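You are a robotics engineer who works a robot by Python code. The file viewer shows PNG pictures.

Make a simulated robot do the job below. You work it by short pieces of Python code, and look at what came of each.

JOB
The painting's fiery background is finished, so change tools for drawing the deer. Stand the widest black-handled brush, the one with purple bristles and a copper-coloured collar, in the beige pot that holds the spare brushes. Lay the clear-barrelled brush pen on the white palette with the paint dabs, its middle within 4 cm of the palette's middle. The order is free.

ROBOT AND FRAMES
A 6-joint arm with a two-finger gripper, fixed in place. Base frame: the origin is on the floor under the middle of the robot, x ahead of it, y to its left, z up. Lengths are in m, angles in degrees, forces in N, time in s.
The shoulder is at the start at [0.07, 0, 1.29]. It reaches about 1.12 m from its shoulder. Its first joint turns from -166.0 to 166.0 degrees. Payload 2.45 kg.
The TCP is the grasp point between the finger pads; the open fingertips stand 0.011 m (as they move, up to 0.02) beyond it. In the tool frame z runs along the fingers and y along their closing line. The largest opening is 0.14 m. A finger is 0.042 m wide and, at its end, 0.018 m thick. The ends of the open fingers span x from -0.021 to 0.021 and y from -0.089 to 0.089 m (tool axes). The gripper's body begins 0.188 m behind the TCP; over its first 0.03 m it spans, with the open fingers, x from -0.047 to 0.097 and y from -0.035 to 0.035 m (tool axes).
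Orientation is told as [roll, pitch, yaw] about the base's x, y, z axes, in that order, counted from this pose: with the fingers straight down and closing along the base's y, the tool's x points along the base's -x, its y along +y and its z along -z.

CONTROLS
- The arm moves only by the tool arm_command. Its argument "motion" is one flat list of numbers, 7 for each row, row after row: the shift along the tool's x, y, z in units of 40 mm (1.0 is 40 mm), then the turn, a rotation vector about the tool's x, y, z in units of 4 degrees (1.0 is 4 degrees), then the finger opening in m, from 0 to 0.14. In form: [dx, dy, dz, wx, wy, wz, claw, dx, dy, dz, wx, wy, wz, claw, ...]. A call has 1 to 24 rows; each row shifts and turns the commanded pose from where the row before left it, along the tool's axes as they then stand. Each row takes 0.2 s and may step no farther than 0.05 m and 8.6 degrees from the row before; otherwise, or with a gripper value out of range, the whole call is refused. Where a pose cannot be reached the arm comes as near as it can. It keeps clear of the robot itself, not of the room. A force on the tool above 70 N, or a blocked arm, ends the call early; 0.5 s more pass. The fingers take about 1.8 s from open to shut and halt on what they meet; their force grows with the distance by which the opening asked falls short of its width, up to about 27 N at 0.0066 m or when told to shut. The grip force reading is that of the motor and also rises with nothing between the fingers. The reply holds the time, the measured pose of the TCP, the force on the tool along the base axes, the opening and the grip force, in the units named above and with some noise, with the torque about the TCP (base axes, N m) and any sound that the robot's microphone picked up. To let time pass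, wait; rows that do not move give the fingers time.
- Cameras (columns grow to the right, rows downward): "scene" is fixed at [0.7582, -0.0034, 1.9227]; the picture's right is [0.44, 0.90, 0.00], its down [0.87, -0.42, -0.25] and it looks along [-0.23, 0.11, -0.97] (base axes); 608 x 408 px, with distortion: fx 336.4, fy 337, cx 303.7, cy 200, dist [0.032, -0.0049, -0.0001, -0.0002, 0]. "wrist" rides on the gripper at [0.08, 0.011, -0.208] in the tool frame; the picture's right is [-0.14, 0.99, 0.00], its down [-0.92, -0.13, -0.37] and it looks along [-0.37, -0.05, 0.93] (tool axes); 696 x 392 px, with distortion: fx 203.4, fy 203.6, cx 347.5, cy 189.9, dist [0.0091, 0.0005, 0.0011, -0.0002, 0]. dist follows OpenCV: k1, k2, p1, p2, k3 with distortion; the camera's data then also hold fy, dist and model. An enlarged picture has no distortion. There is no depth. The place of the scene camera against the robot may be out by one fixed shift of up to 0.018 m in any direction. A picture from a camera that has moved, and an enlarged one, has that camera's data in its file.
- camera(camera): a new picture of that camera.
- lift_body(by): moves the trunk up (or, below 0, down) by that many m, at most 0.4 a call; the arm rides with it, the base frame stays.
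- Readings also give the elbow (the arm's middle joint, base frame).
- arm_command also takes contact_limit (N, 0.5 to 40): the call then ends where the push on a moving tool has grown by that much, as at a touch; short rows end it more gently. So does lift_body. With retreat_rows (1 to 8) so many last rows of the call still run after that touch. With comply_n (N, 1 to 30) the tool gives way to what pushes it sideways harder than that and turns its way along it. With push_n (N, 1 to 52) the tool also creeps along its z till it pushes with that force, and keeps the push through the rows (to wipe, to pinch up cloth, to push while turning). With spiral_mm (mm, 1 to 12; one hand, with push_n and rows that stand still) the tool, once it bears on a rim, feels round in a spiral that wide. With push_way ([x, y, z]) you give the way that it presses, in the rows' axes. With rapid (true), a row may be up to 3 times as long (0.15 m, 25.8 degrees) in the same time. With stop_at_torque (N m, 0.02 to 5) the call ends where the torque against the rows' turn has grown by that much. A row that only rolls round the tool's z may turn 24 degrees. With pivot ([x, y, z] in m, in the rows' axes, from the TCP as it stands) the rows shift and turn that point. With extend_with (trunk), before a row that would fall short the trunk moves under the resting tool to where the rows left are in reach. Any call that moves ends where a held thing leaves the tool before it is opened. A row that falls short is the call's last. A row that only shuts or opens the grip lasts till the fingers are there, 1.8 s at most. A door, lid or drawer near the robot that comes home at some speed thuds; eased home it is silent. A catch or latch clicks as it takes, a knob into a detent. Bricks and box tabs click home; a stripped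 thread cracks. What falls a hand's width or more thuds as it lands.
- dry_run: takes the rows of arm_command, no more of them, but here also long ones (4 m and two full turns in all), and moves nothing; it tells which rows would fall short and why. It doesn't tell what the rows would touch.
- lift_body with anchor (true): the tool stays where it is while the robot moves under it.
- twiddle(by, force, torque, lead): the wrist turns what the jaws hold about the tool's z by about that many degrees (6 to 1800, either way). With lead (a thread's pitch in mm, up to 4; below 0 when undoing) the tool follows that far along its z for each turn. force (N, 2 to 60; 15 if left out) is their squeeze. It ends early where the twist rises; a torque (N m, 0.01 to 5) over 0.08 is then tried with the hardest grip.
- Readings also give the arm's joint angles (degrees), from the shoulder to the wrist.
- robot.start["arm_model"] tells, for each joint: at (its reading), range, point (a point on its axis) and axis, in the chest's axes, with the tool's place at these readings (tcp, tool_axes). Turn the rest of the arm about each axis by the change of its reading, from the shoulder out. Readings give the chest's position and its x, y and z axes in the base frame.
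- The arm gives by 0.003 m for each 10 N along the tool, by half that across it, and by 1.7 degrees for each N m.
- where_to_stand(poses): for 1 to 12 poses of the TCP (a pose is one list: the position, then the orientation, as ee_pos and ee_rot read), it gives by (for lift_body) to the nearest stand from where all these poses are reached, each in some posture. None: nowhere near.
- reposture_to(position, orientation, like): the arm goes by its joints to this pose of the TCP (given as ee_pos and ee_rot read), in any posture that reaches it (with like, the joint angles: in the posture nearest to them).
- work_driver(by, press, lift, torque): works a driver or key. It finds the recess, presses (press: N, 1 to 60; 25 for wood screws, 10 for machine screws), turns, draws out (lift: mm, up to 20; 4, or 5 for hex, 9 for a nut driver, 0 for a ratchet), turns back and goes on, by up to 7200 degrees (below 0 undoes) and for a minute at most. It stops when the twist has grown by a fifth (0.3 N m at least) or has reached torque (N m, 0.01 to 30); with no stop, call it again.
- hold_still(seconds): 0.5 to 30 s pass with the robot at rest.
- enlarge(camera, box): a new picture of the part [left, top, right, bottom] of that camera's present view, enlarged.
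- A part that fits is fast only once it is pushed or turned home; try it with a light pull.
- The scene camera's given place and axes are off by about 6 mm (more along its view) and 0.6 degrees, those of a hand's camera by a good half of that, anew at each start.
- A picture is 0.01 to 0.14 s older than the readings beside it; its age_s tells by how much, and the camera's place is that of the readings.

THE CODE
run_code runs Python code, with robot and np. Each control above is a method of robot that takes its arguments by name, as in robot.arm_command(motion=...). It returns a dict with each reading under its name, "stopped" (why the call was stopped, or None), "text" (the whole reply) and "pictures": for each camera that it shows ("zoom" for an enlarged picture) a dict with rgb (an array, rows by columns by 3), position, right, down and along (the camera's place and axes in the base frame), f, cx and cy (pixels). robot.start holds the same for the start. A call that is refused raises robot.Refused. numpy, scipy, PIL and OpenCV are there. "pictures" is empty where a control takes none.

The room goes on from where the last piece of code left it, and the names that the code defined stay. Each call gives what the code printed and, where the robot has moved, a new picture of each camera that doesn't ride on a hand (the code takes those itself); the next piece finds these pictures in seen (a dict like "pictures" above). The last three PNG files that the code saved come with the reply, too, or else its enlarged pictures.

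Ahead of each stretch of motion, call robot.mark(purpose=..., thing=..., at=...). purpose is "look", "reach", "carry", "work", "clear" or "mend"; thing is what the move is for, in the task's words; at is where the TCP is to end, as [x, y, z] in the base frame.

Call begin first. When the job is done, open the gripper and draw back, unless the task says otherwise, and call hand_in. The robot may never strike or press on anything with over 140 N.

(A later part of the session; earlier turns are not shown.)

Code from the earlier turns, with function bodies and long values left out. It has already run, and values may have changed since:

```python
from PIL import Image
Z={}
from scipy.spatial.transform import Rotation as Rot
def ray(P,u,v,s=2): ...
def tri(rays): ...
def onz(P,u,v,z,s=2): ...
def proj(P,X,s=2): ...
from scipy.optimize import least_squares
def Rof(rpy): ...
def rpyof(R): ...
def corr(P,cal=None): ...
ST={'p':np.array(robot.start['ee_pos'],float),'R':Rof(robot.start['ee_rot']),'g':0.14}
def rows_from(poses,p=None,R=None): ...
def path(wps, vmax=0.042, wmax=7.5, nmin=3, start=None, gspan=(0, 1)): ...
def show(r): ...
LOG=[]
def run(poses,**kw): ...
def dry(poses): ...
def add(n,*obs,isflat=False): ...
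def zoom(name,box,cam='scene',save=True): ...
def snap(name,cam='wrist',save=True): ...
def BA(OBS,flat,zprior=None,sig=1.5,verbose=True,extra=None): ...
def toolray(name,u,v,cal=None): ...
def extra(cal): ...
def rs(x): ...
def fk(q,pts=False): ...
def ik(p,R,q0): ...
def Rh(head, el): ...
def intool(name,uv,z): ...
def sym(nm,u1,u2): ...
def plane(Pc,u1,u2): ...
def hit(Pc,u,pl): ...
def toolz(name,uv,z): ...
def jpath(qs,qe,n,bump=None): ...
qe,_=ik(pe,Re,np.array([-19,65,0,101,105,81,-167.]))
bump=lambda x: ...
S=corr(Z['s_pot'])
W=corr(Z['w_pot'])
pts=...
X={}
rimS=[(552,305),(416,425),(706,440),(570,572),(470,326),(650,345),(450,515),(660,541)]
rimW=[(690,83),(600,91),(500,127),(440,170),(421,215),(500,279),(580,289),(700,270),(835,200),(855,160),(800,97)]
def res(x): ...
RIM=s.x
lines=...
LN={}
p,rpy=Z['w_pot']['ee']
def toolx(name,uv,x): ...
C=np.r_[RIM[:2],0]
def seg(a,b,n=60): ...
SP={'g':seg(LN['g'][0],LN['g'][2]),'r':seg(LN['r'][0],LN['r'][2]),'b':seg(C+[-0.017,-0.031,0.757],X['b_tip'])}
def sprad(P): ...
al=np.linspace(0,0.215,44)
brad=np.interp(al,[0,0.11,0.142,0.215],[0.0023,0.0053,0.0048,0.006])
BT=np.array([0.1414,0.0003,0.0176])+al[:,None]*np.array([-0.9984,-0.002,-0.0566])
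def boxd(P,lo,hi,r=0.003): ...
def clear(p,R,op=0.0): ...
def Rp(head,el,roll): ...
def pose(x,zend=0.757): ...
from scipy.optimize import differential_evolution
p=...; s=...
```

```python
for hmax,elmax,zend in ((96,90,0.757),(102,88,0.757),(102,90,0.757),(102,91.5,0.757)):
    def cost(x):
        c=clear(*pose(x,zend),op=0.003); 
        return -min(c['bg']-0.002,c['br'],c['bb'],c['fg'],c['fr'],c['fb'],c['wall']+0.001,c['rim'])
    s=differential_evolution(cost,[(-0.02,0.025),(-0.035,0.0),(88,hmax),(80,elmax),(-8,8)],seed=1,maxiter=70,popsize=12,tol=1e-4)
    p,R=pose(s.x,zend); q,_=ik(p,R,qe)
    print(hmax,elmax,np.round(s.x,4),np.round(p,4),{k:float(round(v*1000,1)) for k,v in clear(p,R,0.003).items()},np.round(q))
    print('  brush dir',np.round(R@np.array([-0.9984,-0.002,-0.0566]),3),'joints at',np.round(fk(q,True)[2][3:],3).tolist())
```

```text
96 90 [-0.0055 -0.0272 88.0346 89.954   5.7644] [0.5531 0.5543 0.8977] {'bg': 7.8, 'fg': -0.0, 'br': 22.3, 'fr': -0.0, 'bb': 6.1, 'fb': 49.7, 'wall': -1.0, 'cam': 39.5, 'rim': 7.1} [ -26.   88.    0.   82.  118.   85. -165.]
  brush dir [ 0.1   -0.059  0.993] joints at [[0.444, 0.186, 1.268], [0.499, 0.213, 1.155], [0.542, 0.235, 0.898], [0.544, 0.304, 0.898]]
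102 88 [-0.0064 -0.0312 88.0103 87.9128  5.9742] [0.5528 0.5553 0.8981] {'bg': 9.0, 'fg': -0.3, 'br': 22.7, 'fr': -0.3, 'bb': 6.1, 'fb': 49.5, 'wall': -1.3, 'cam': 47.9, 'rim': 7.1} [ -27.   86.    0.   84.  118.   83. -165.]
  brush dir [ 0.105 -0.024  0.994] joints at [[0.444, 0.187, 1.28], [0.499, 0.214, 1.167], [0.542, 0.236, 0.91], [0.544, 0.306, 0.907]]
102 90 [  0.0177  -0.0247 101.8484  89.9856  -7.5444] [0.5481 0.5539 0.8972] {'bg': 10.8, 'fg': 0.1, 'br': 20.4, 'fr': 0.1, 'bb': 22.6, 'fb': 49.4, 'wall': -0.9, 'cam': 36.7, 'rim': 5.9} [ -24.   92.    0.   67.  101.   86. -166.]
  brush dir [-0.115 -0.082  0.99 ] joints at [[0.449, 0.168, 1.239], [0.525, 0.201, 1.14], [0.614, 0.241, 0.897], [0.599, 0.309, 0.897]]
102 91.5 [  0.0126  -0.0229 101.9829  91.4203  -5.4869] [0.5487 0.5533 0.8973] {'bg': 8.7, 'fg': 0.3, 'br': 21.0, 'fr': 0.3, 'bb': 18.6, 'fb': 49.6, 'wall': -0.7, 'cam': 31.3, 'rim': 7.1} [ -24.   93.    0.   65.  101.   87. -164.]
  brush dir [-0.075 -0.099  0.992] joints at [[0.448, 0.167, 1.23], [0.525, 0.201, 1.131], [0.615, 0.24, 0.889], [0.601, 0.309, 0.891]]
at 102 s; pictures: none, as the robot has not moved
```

```python
ST.update(p=np.array(LOG[-1]['ee_pos'],float),R=Rof(LOG[-1]['ee_rot']))
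def cost(x):
    c=clear(*pose(x,0.757),op=0.003)
    return -min(c['bg']-0.004,c['br'],c['bb'],c['fg'],c['fr'],c['fb'],c['wall']+0.0005,c['rim'])
s=differential_evolution(cost,[(-0.02,0.025),(-0.035,0.0),(100,108),(85,90),(-6,6)],seed=1,maxiter=70,popsize=12,tol=1e-4)
xf=s.x; pf,Rf=pose(xf); print(np.round(xf,4),np.round(pf,4),{k:float(round(v*1000,1)) for k,v in clear(pf,Rf,0.003).items()})
def pe_(dx,dy,z,R): return C+[dx,dy,z]-R@BT[0]
Rm=Rp(104,87.5,-3)
wps=[(pe_(0.007,-0.026,0.886,Rm),Rm,0.0),(pe_(0.009,-0.022,0.85,Rf),Rf,0.0),(pe_(0.0115,-0.0225,0.80,Rf),Rf,0.0),(pe_(xf[0],xf[1],0.775,Rf),Rf,0.0),(pf,Rf,0.0)]
poses=path(wps,vmax=0.012,wmax=3.0)
q=qe
for p,R,g in poses:
    q,_=ik(p,R,q); print(np.round(p,3),np.round(p+R@BT[0]-C,3),{k:float(round(v*1000,0)) for k,v in clear(p,R).items() if k not in('fb','bb')},np.round(q))
print(np.round(fk(q,True)[2][3:],3))
dry(poses)
```

```text
[  0.0102  -0.0236 107.8482  89.986   -5.8621] [0.5467 0.5549 0.8977] {'bg': 7.5, 'fg': 0.8, 'br': 22.3, 'fr': 0.8, 'bb': 16.5, 'fb': 47.2, 'wall': 0.3, 'cam': 37.1, 'rim': 7.1}
[0.55  0.524 1.035] [ 0.005 -0.066  0.893] {'bg': 47.0, 'fg': 68.0, 'br': 49.0, 'fr': 82.0, 'wall': 1000.0, 'cam': 188.0, 'rim': 146.0} [ -22.   67.    0.   97.  107.   82. -166.]
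[0.549 0.536 1.034] [ 0.006 -0.054  0.892] {'bg': 39.0, 'fg': 66.0, 'br': 40.0, 'fr': 81.0, 'wall': 1000.0, 'cam': 187.0, 'rim': 145.0} [ -23.   68.    0.   94.  105.   82. -164.]
[0.549 0.549 1.033] [ 0.006 -0.04   0.891] {'bg': 33.0, 'fg': 64.0, 'br': 32.0, 'fr': 80.0, 'wall': 1000.0, 'cam': 184.0, 'rim': 144.0} [ -24.   70.    0.   90.  103.   82. -162.]
[0.548 0.557 1.031] [ 0.007 -0.031  0.889] {'bg': 30.0, 'fg': 63.0, 'br': 27.0, 'fr': 79.0, 'wall': 1000.0, 'cam': 181.0, 'rim': 141.0} [ -24.   71.    0.   86.  101.   82. -160.]
[0.548 0.561 1.028] [ 0.007 -0.026  0.886] {'bg': 29.0, 'fg': 61.0, 'br': 25.0, 'fr': 77.0, 'wall': 1000.0, 'cam': 177.0, 'rim': 138.0} [ -24.   73.    0.   82.   98.   83. -158.]
[0.547 0.56  1.022] [ 0.008 -0.025  0.88 ] {'bg': 27.0, 'fg': 55.0, 'br': 22.0, 'fr': 72.0, 'wall': 1000.0, 'cam': 168.0, 'rim': 132.0} [ -24.   75.    0.   80.   97.   84. -158.]
[0.546 0.558 1.01 ] [ 0.008 -0.024  0.869] {'bg': 22.0, 'fg': 45.0, 'br': 19.0, 'fr': 62.0, 'wall': 1000.0, 'cam': 154.0, 'rim': 120.0} [ -24.   77.    0.   77.   97.   86. -159.]
[0.546 0.557 0.997] [ 0.009 -0.023  0.856] {'bg': 17.0, 'fg': 36.0, 'br': 15.0, 'fr': 51.0, 'wall': 11.0, 'cam': 137.0, 'rim': 106.0} [ -24.   80.    0.   74.   96.   87. -159.]
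[0.546 0.556 0.985] [ 0.009 -0.022  0.845] {'bg': 13.0, 'fg': 31.0, 'br': 14.0, 'fr': 40.0, 'wall': 11.0, 'cam': 125.0, 'rim': 95.0} [ -24.   82.    0.   71.   95.   87. -159.]
[0.546 0.556 0.974] [ 0.01  -0.022  0.834] {'bg': 10.0, 'fg': 27.0, 'br': 15.0, 'fr': 31.0, 'wall': 10.0, 'cam': 114.0, 'rim': 84.0} [ -24.   83.    0.   70.   95.   87. -159.]
[0.547 0.556 0.963] [ 0.01  -0.022  0.823] {'bg': 8.0, 'fg': 24.0, 'br': 15.0, 'fr': 22.0, 'wall': 8.0, 'cam': 103.0, 'rim': 73.0} [ -24.   85.    0.   68.   95.   87. -159.]
[0.548 0.556 0.952] [ 0.011 -0.022  0.812] {'bg': 6.0, 'fg': 20.0, 'br': 16.0, 'fr': 15.0, 'wall': 7.0, 'cam': 92.0, 'rim': 62.0} [ -24.   86.    0.   66.   95.   87. -159.]
[0.548 0.556 0.941] [ 0.011 -0.022  0.801] {'bg': 6.0, 'fg': 15.0, 'br': 17.0, 'fr': 12.0, 'wall': 6.0, 'cam': 81.0, 'rim': 51.0} [ -24.   88.    0.   65.   95.   87. -159.]
[0.548 0.556 0.931] [ 0.011 -0.023  0.79 ] {'bg': 7.0, 'fg': 10.0, 'br': 18.0, 'fr': 9.0, 'wall': 4.0, 'cam': 70.0, 'rim': 40.0} [ -24.   90.    0.   63.   95.   87. -159.]
[0.547 0.555 0.92 ] [ 0.01  -0.024  0.779] {'bg': 7.0, 'fg': 5.0, 'br': 20.0, 'fr': 8.0, 'wall': 3.0, 'cam': 59.0, 'rim': 29.0} [ -24.   91.    0.   62.   95.   87. -159.]
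[0.547 0.555 0.909] [ 0.01  -0.024  0.768] {'bg': 7.0, 'fg': 2.0, 'br': 21.0, 'fr': 5.0, 'wall': 1.0, 'cam': 48.0, 'rim': 18.0} [ -24.   93.    0.   60.   95.   87. -158.]
[0.547 0.555 0.901] [ 0.01  -0.024  0.761] {'bg': 7.0, 'fg': 1.0, 'br': 22.0, 'fr': 3.0, 'wall': 1.0, 'cam': 41.0, 'rim': 11.0} [ -24.   94.    0.   58.   95.   87. -158.]
[0.547 0.555 0.898] [ 0.01  -0.024  0.757] {'bg': 7.0, 'fg': 1.0, 'br': 22.0, 'fr': 3.0, 'wall': 0.0, 'cam': 37.0, 'rim': 7.0} [ -24.   94.    0.   58.   95.   87. -158.]
[[0.447 0.164 1.218]
 [0.533 0.201 1.128]
 [0.645 0.25  0.898]
 [0.623 0.317 0.898]]
every row is in reach
at 102 s; pictures: scene
```

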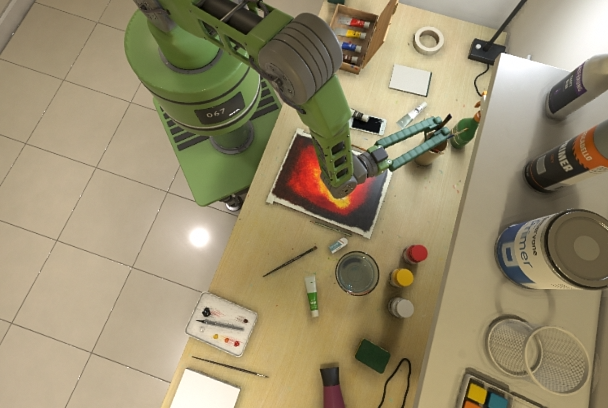

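```python
robot.mark(purpose='carry',thing='purple-bristled brush',at=[float(x) for x in pf])
wps=[(pe_(0.007,-0.026,0.884,Rm),Rm,0.0),(pe_(0.009,-0.022,0.852,Rf),Rf,0.0),(pe_(0.010,-0.022,0.83,Rf),Rf,0.0)]
poses=path(wps,vmax=0.016,wmax=3.5)
print(len(poses))
r=run(poses)
print(ST['p'],Rot.from_matrix(Rf.T@Rof(r['ee_rot'])).as_rotvec(degrees=True))
zoom('w_in1',[230,40,470,260],'wrist')
zoom('s_in1',[385,105,475,180])
```

```text
9
{'t': 104.6, 'ee_pos': [0.546, 0.5561, 0.9713], 'ee_rot': [-88.3, -84.4, -164.2], 'ft_force': [-0.5, -0.3, -0.4], 'wrist_torque': [0.0, -0.01, -0.01], 'finger_gap': 0.0102, 'grip_force': 27.0, 'joint angles': [-23.6, 83.5, 0.0, 70.0, 95.4, 87.1, -159.2], 'stopped': None}
[0.5466 0.5565 0.9707] [0.3394 0.1866 0.2651]
at 105 s; pictures: scene, w_in1.png, s_in1.png
```

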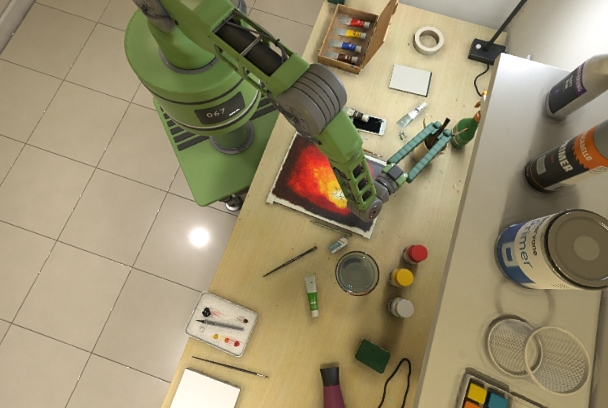

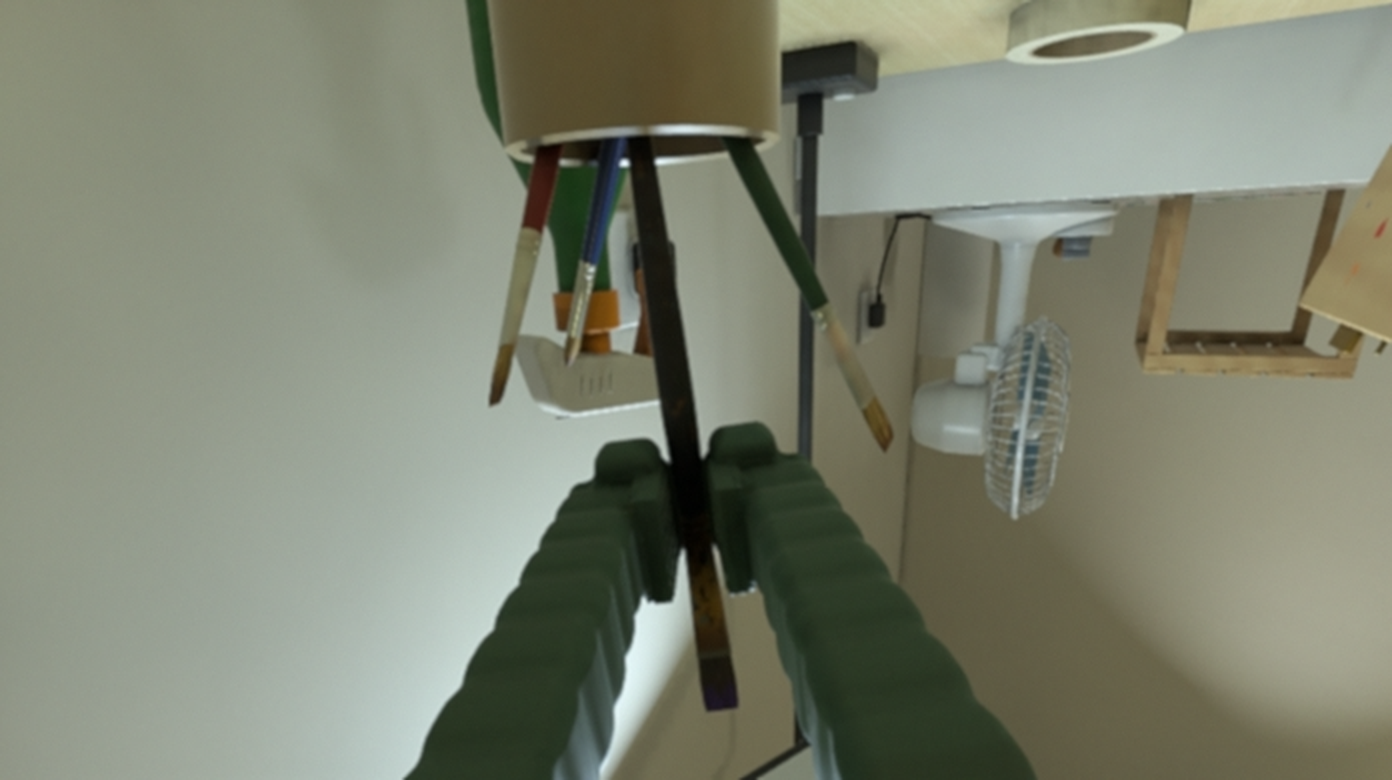

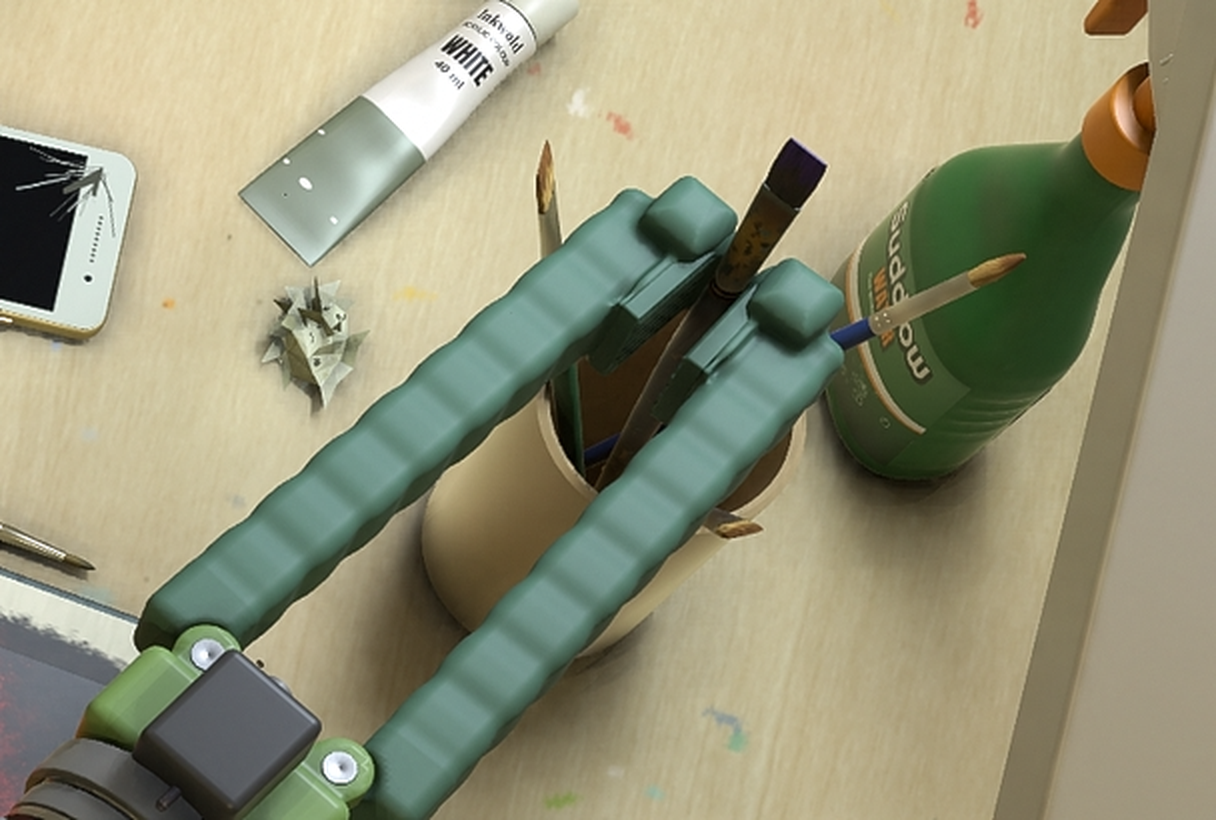

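```python
from PIL import ImageDraw
W2=corr(Z['w_in1'])
im=Image.open('w_in1.png').convert('RGB'); d=ImageDraw.Draw(im)
def dot(P,x,c,r=2):
    u,v=proj(P,x); d.ellipse([u-r,v-r,u+r,v+r],fill=c)
for k,P in SP.items():
    for x in P[::3]: dot(W2,x,(255,0,255))
for t in np.radians(np.arange(0,360,6)): dot(W2,[RIM[0]+RIM[3]*np.cos(t),RIM[1]+RIM[3]*np.sin(t),RIM[2]],(255,0,0))
p,rpy=Z['w_in1']['ee']; 
for x in np.array(p)+BT@Rof(rpy).T: dot(W2,x,(0,255,255))
im.save('ov.png')
new={'g_tip':(888,446),'g_bri':(871,404),'g_fer':(819,308),'r_tip':(494,405),'r_bri':(506,345),'r_fer':(531,229),'b_tip':(569,366),'b_bri':(575,333),'b_fer':(588,264)}
for k,(a,b) in pts.items():
    x,e=tri([ray(S,*a),ray(W,*b),ray(W2,*new[k])]); print(k,np.round(x,4),np.round(x-X[k],4),np.round(e,4))
```

```text
g_tip [0.4787 0.5573 0.9531] [-0.0003 -0.0012  0.0006] [0.0007 0.0013 0.0016]
g_bri [0.4901 0.5532 0.938 ] [-0.0012 -0.0013 -0.0001] [0.0041 0.0012 0.0031]
g_fer [0.5025 0.5623 0.9088] [-0.0006 -0.0011  0.0004] [0.0021 0.0003 0.0018]
r_tip [0.6011 0.5639 0.9284] [-0.001   0.0003 -0.0006] [0.0008 0.0013 0.002 ]
r_bri [0.594  0.5631 0.9122] [-0.0002  0.0002 -0.0003] [0.0002 0.0005 0.0004]
r_fer [0.5827 0.577  0.8835] [-0.0004  0.0003 -0.0006] [0.0002 0.001  0.0009]
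b_tip [0.5637 0.6735 0.9362] [-0.0011 -0.0001 -0.0003] [0.0015 0.0008 0.0021]
b_bri [0.5605 0.6649 0.9227] [-0.0009  0.0011 -0.0014] [0.0008 0.0016 0.002 ]
b_fer [0.555  0.6482 0.8952] [-0.0006  0.0002 -0.0005] [0.0007 0.0007 0.0013]
at 105 s; pictures: ov.png
```

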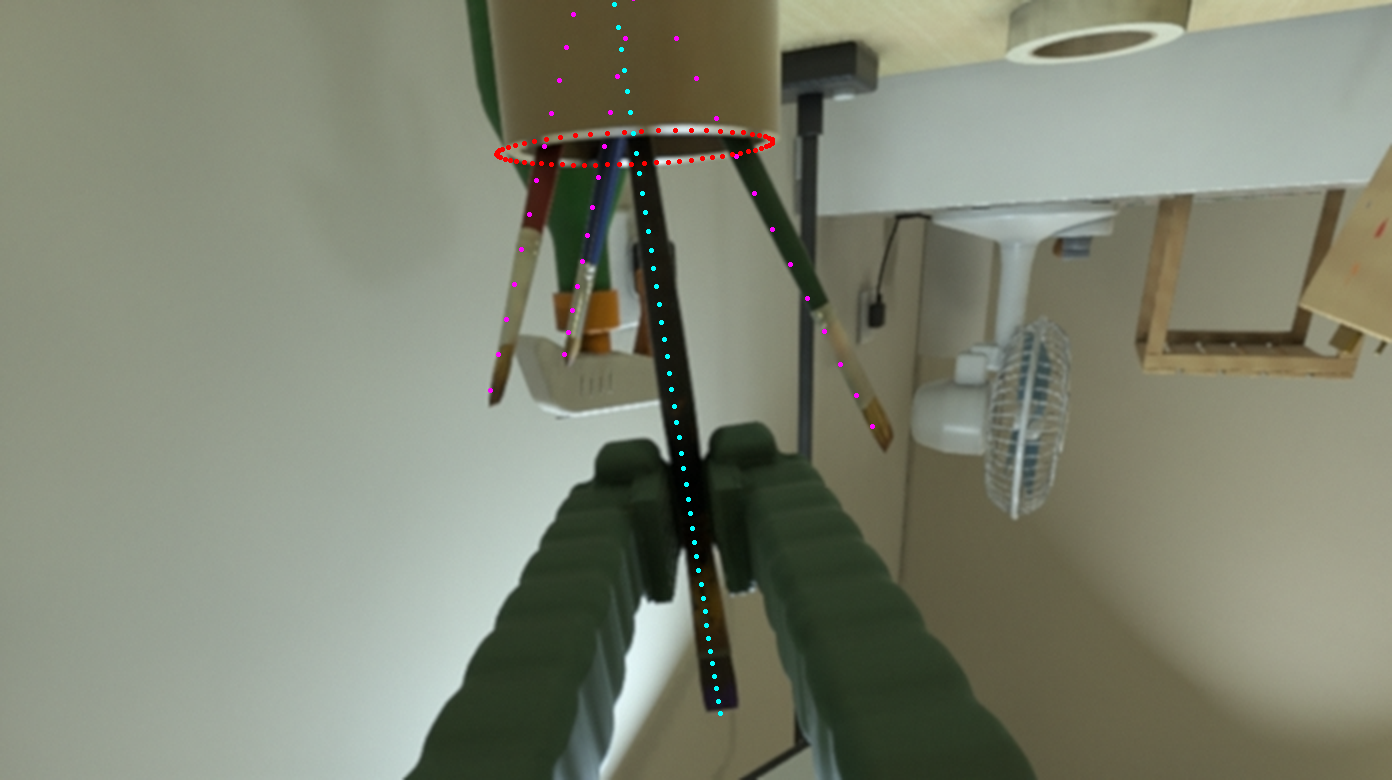

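```python
off=np.array([-0.0005,0,0])
wps=[(pe_(0.0112,-0.0225,0.80,Rf)+off,Rf,0.0),(pe_(xf[0],xf[1]+0.0003,0.775,Rf)+off,Rf,0.0),(pe_(xf[0],xf[1]+0.0003,0.753,Rf)+off,Rf,0.0)]
poses=path(wps,vmax=0.008,wmax=3.5)
print(len(poses))
r=run(poses,contact_limit=2.0)
p=np.array(r['ee_pos']); R=Rof(r['ee_rot']); print('end',np.round(p+R@BT[0]-C,4),{k:float(round(v*1000,1)) for k,v in clear(p,R).items()})
zoom('w_in2',[230,40,470,260],'wrist')
zoom('s_in2',[385,105,475,180])
```

```text
11
{'t': 108.6, 'ee_pos': [0.5451, 0.5534, 0.8946], 'ee_rot': [-88.4, -84.4, -164.0], 'ft_force': [0.2, -0.1, 0.1], 'wrist_torque': [0.03, -0.01, -0.01], 'finger_gap': 0.0102, 'grip_force': 26.5, 'joint angles': [-23.4, 94.3, 0.0, 58.7, 95.1, 87.2, -158.6], 'stopped': "stopped in row 11: the force on the tool changed by as much as was asked; the commanded pose now lies on the row's line, as far along as the tool got"}
["stopped in row 11: the force on the tool changed by as much as was asked; the commanded pose now lies on the row's line, as far along as the tool got"]
end [ 0.0081 -0.0256  0.7538] {'bg': 8.2, 'fg': 1.7, 'br': 25.0, 'fr': 5.8, 'bb': 15.4, 'fb': 46.7, 'wall': -1.2, 'cam': 34.6, 'rim': 4.1}
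at 109 s; pictures: scene, w_in2.png, s_in2.png
```

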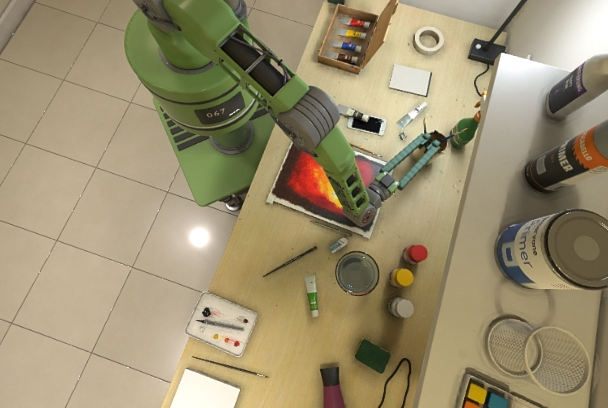

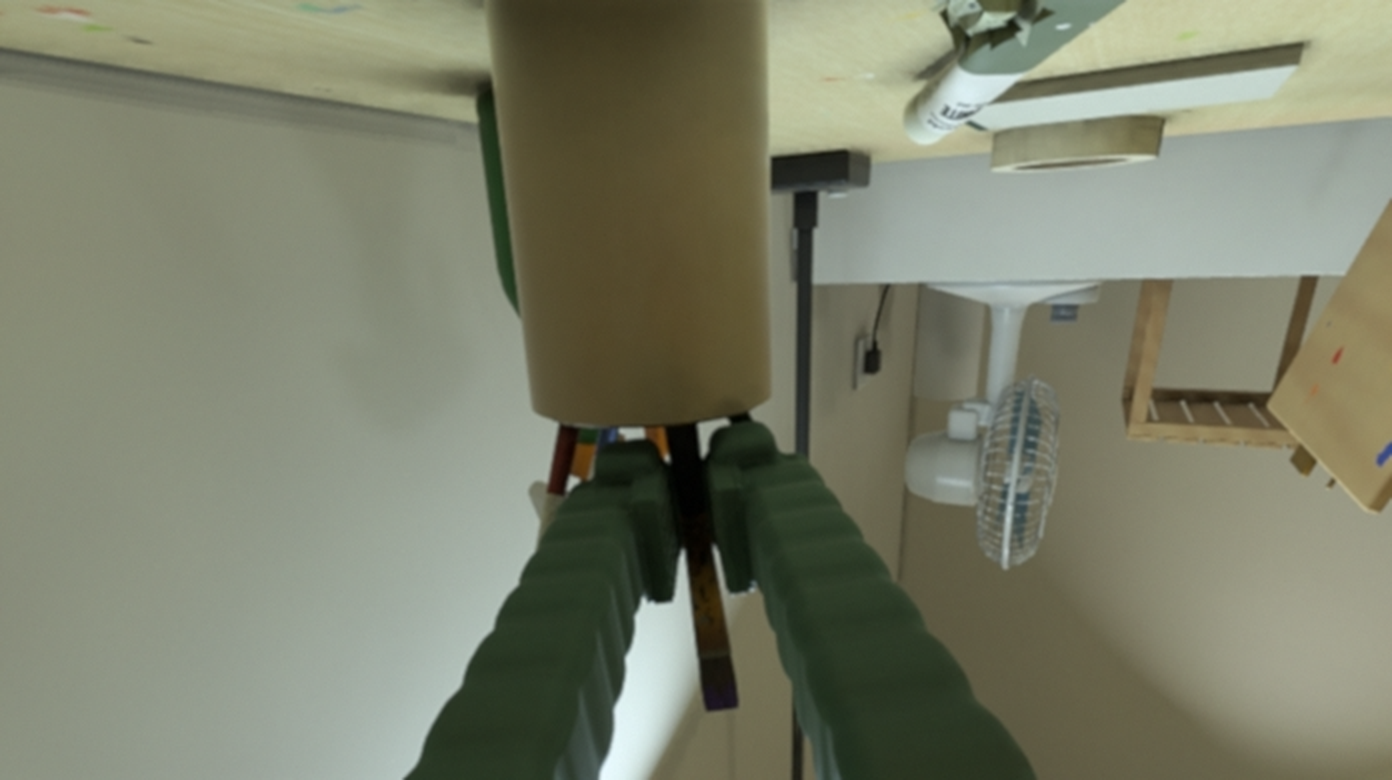

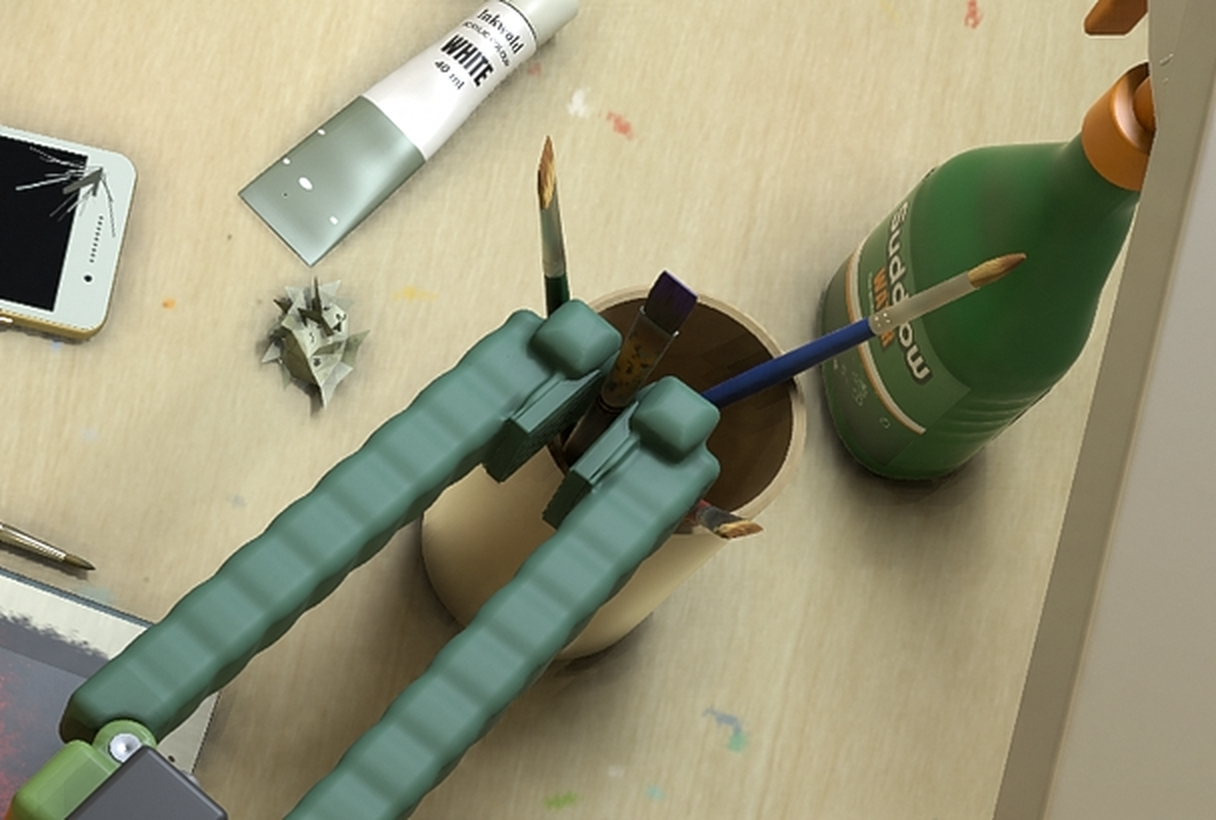

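```python
p=ST['p'].copy(); R=ST['R'].copy()
pend=p+np.array([-0.04,-0.14,0.13])
robot.mark(purpose='clear',thing='purple-bristled brush',at=[float(x) for x in pend])
p1=p-R[:,1]*0.0022
r=run([(p-R[:,1]*0.0008,R,0.0152),(p1,R,0.0152),(p1,R,0.0152)])
zoom('w_op',[290,140,410,250],'wrist')
zoom('s_op',[385,105,475,180])
```

```text
{'t': 109.8, 'ee_pos': [0.5476, 0.5536, 0.8958], 'ee_rot': [-88.4, -84.4, -164.0], 'ft_force': [0.0, -0.8, -0.2], 'wrist_torque': [0.03, -0.02, 0.02], 'finger_gap': 0.0157, 'grip_force': 0.1, 'joint angles': [-23.4, 94.6, 0.0, 57.7, 95.1, 87.2, -158.0], 'stopped': None}
at 110 s; pictures: scene, w_op.png, s_op.png
```

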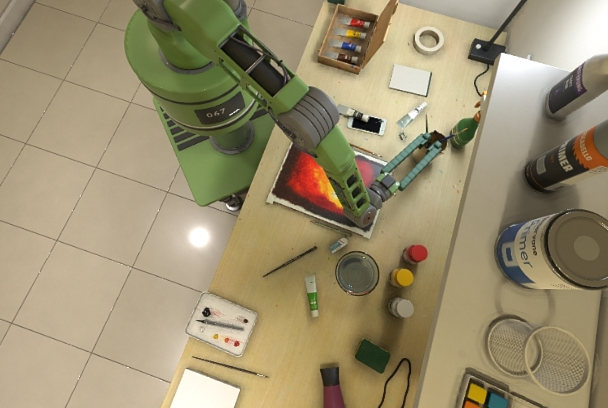

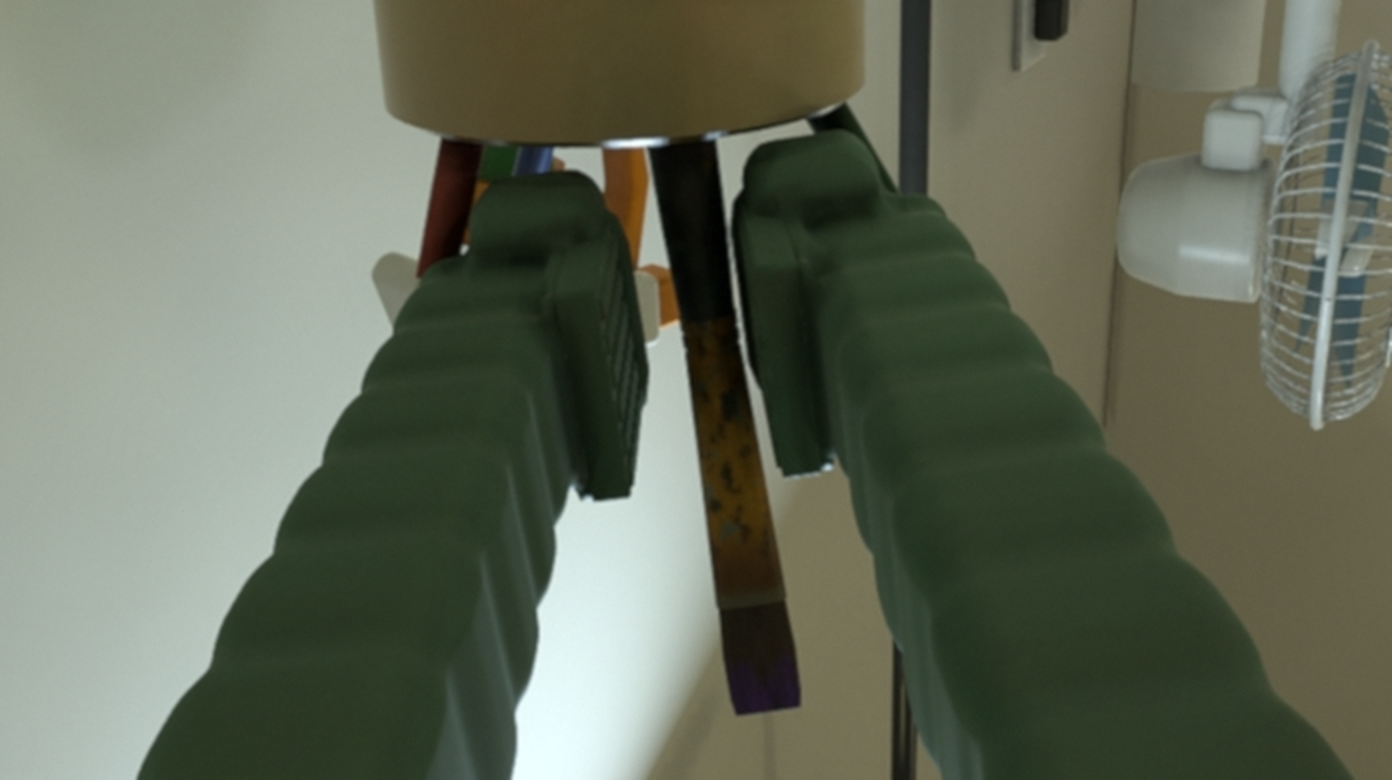

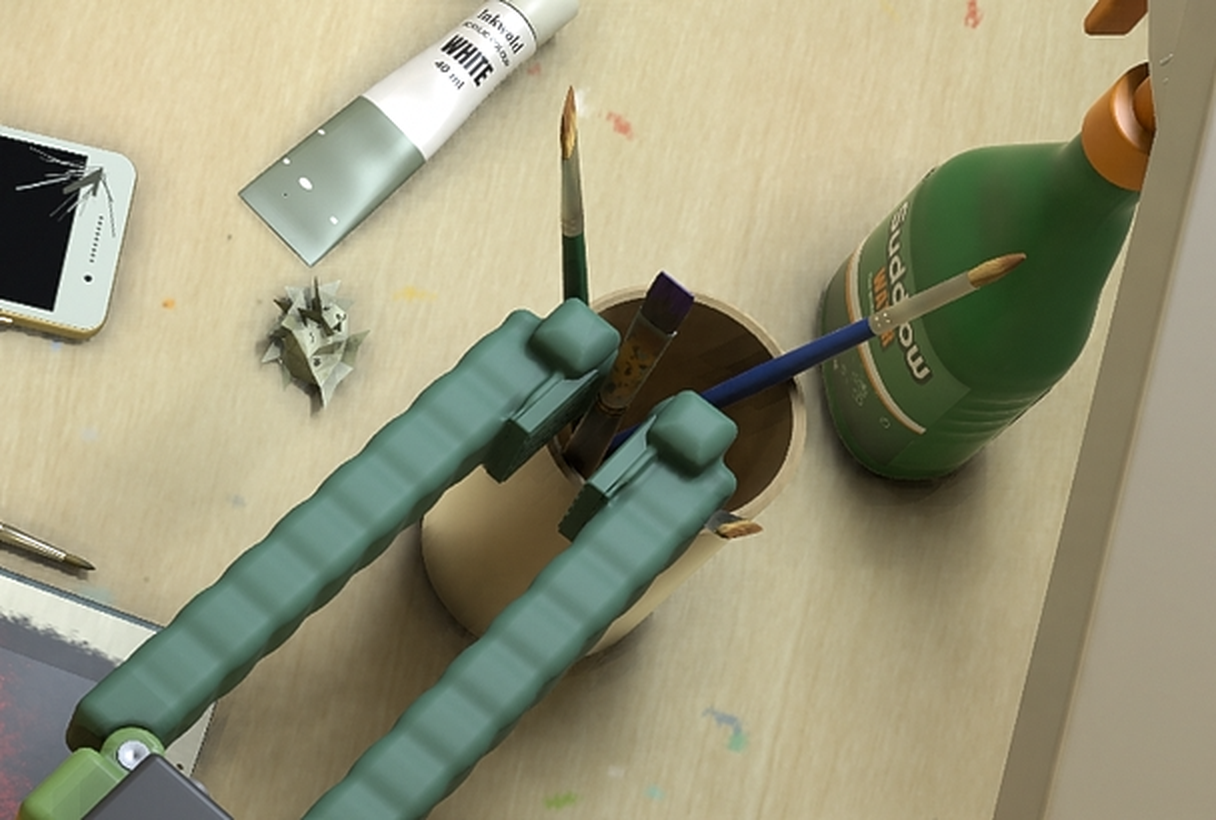

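```python
p=ST['p'].copy(); R=ST['R'].copy()
zt=R[:,2]
wps=[(p-zt*0.012+[0,0,0.0005],R,0.0152),(p-zt*0.035+[0,0,0.006],R,0.0152),(p+[0.005,-0.08,0.045],Rp(104,84,-3),0.03),(pend,Rp(98,72,0),0.07)]
slow=[(p-zt*d+[0,0,h],R,0.0152) for d,h in ((0.003,0),(0.009,0.0003),(0.018,0.001),(0.031,0.004))]
rest=path(wps[2:],vmax=0.03,wmax=5,start=slow[-1])
poses=slow+rest
q=np.array(LOG[-1]['joint angles'])
for a,B,g in poses:
    q,_=ik(a,B,q); print(np.round(a,3),round(float(g),3),np.round(q),{k:float(round(v*1000,0)) for k,v in clear(a,B,(g-0.0102)/2).items() if k in('fg','fr','cam')},np.round(fk(q,True)[2][5],3))
rows=rows_from(poses); t=robot.dry_run(motion=[float(x) for x in rows.ravel()])['text']; print(t)
if 'every row is in reach' in t:
    r=run(poses)
    zoom('w_out',[230,0,470,200],'wrist')
    zoom('s_out',[385,105,475,180])
```

```text
[0.548 0.551 0.895] 0.015 [ -23.   95.    0.   58.   95.   87. -158.] {'fg': 5.0, 'fr': 3.0, 'cam': 35.0} [0.645 0.246 0.896]
[0.55  0.545 0.895] 0.015 [ -23.   95.    0.   58.   94.   88. -158.] {'fg': 11.0, 'fr': 5.0, 'cam': 35.0} [0.647 0.24  0.896]
[0.553 0.537 0.896] 0.015 [ -22.   94.    0.   58.   94.   88. -158.] {'fg': 20.0, 'fr': 11.0, 'cam': 36.0} [0.649 0.232 0.897]
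[0.557 0.525 0.899] 0.015 [ -21.   94.    0.   59.   93.   88. -158.] {'fg': 32.0, 'fr': 18.0, 'cam': 39.0} [0.653 0.219 0.9  ]
[0.556 0.515 0.906] 0.018 [ -20.   91.    0.   63.   92.   88. -160.] {'fg': 41.0, 'fr': 24.0, 'cam': 50.0} [0.65  0.209 0.912]
[0.555 0.496 0.92 ] 0.023 [ -18.   86.    0.   71.   91.   86. -162.] {'fg': 56.0, 'fr': 37.0, 'cam': 72.0} [0.641 0.188 0.938]
[0.552 0.475 0.939] 0.03 [ -17.   81.    0.   80.   90.   84. -163.] {'fg': 71.0, 'fr': 56.0, 'cam': 101.0} [0.63  0.166 0.972]
[0.547 0.457 0.959] 0.04 [ -15.   75.    0.   88.   90.   81. -164.] {'fg': 86.0, 'fr': 75.0, 'cam': 134.0} [0.615 0.148 1.008]
[0.536 0.44  0.98 ] 0.05 [ -14.   69.    0.   96.   90.   78. -166.] {'fg': 103.0, 'fr': 97.0, 'cam': 167.0} [0.596 0.133 1.046]
[0.522 0.426 1.002] 0.06 [ -13.   62.    0.  104.   90.   75. -166.] {'fg': 119.0, 'fr': 121.0, 'cam': 202.0} [0.573 0.121 1.084]
[0.511 0.417 1.017] 0.067 [ -13.   58.    0.  109.   91.   72. -167.] {'fg': 130.0, 'fr': 137.0, 'cam': 225.0} [0.556 0.114 1.11 ]
[0.505 0.413 1.025] 0.07 [ -13.   56.    0.  111.   91.   71. -167.] {'fg': 135.0, 'fr': 145.0, 'cam': 237.0} [0.547 0.112 1.123]
every row is in reach
{'t': 112.7, 'ee_pos': [0.5069, 0.411, 1.0245], 'ee_rot': [-0.1, -71.7, 98.0], 'ft_force': [0.1, 0.5, 0.5], 'wrist_torque': [0.02, -0.02, 0.02], 'finger_gap': 0.0695, 'grip_force': 0.1, 'joint angles': [-12.9, 56.0, 0.0, 111.4, 90.6, 71.3, -166.8], 'stopped': None}
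at 113 s; pictures: scene, w_out.png, s_out.png
```

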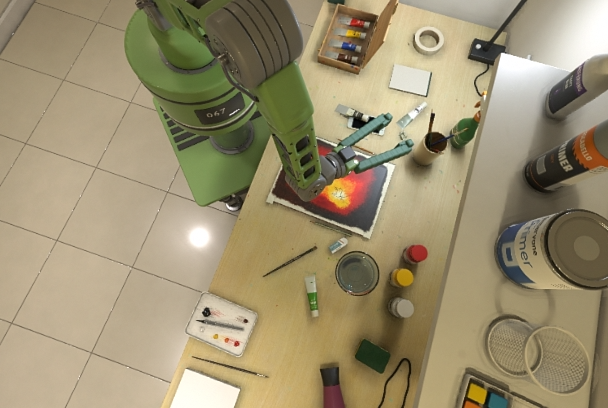

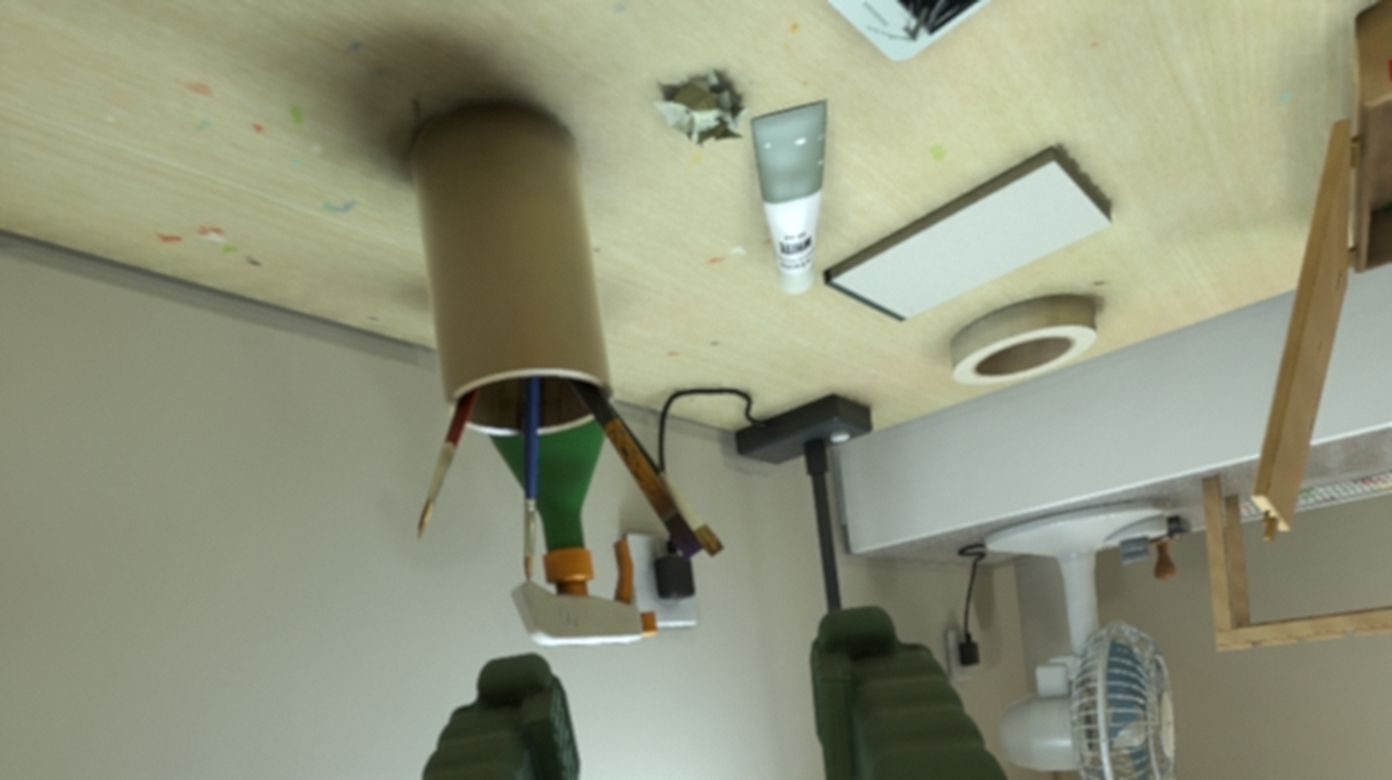

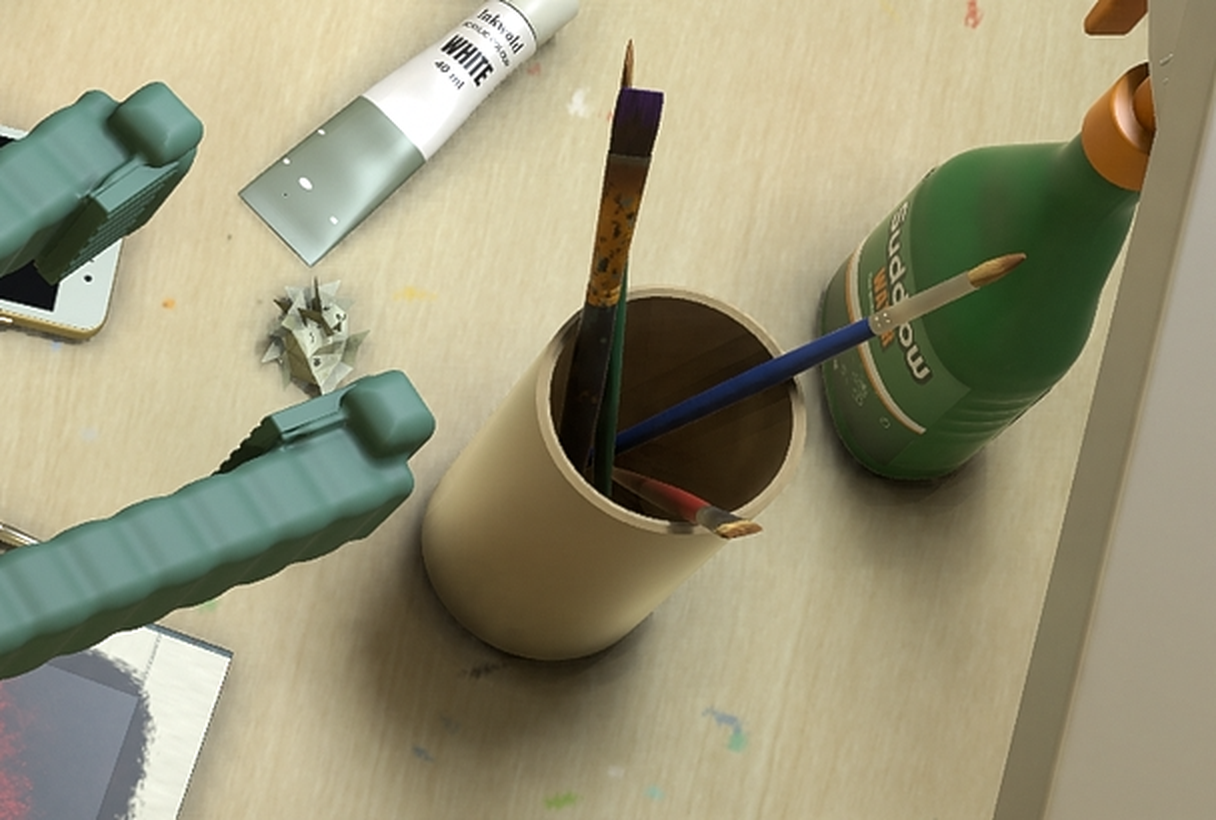

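```python
zoom('s_fin',[385,105,475,180],save=False)
a=Z['s_out']['rgb'].astype(float); b=Z['s_fin']['rgb'].astype(float)
print('diff',np.abs(a-b).mean(),np.percentile(np.abs(a-b).mean(2),99.9))
S3=corr(Z['s_out']); W3=corr(Z['w_out'])
Y={}
for k,(u,v) in {'p_tip':((640,91),(693,552)),'p_fer':((601,305),(610,422)),'g_tip':((630,40),(717,551))}.items():
    Y[k],e=tri([ray(S3,*u),ray(W3,*v)]); print(k,np.round(Y[k],4),np.round(e,4))
d=Y['p_tip']-Y['p_fer']; d/=np.linalg.norm(d); print('purple tilt',np.degrees(np.arccos(d[2])),'end',np.round(Y['p_tip']-0.215*d-C,4))
g0=X['g_tip']-LN['g'][0]; g1=Y['g_tip']-LN['g'][0]
print('green tip moved',np.linalg.norm(Y['g_tip']-X['g_tip']),'angle',np.degrees(np.arccos(g0@g1/np.linalg.norm(g0)/np.linalg.norm(g1))))
zoom('w_fin',[265,70,365,170],'wrist')
zoom('s_pal',[175,285,275,365])
zoom('s_all',[170,60,500,400])
```

```text
diff 0.8235451433461703 3.0
p_tip [0.4737 0.596  0.944 ] [0.0003 0.0003]
p_fer [0.5079 0.59   0.877 ] [0.0019 0.0019]
g_tip [0.4595 0.6017 0.9443] [0.0007 0.0007]
purple tilt 27.46115320826541 end [ 0.0267 -0.0206  0.7532]
green tip moved 0.048062433520777985 angle 12.52649753199236
at 113 s; pictures: w_fin.png, s_pal.png, s_all.png
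```

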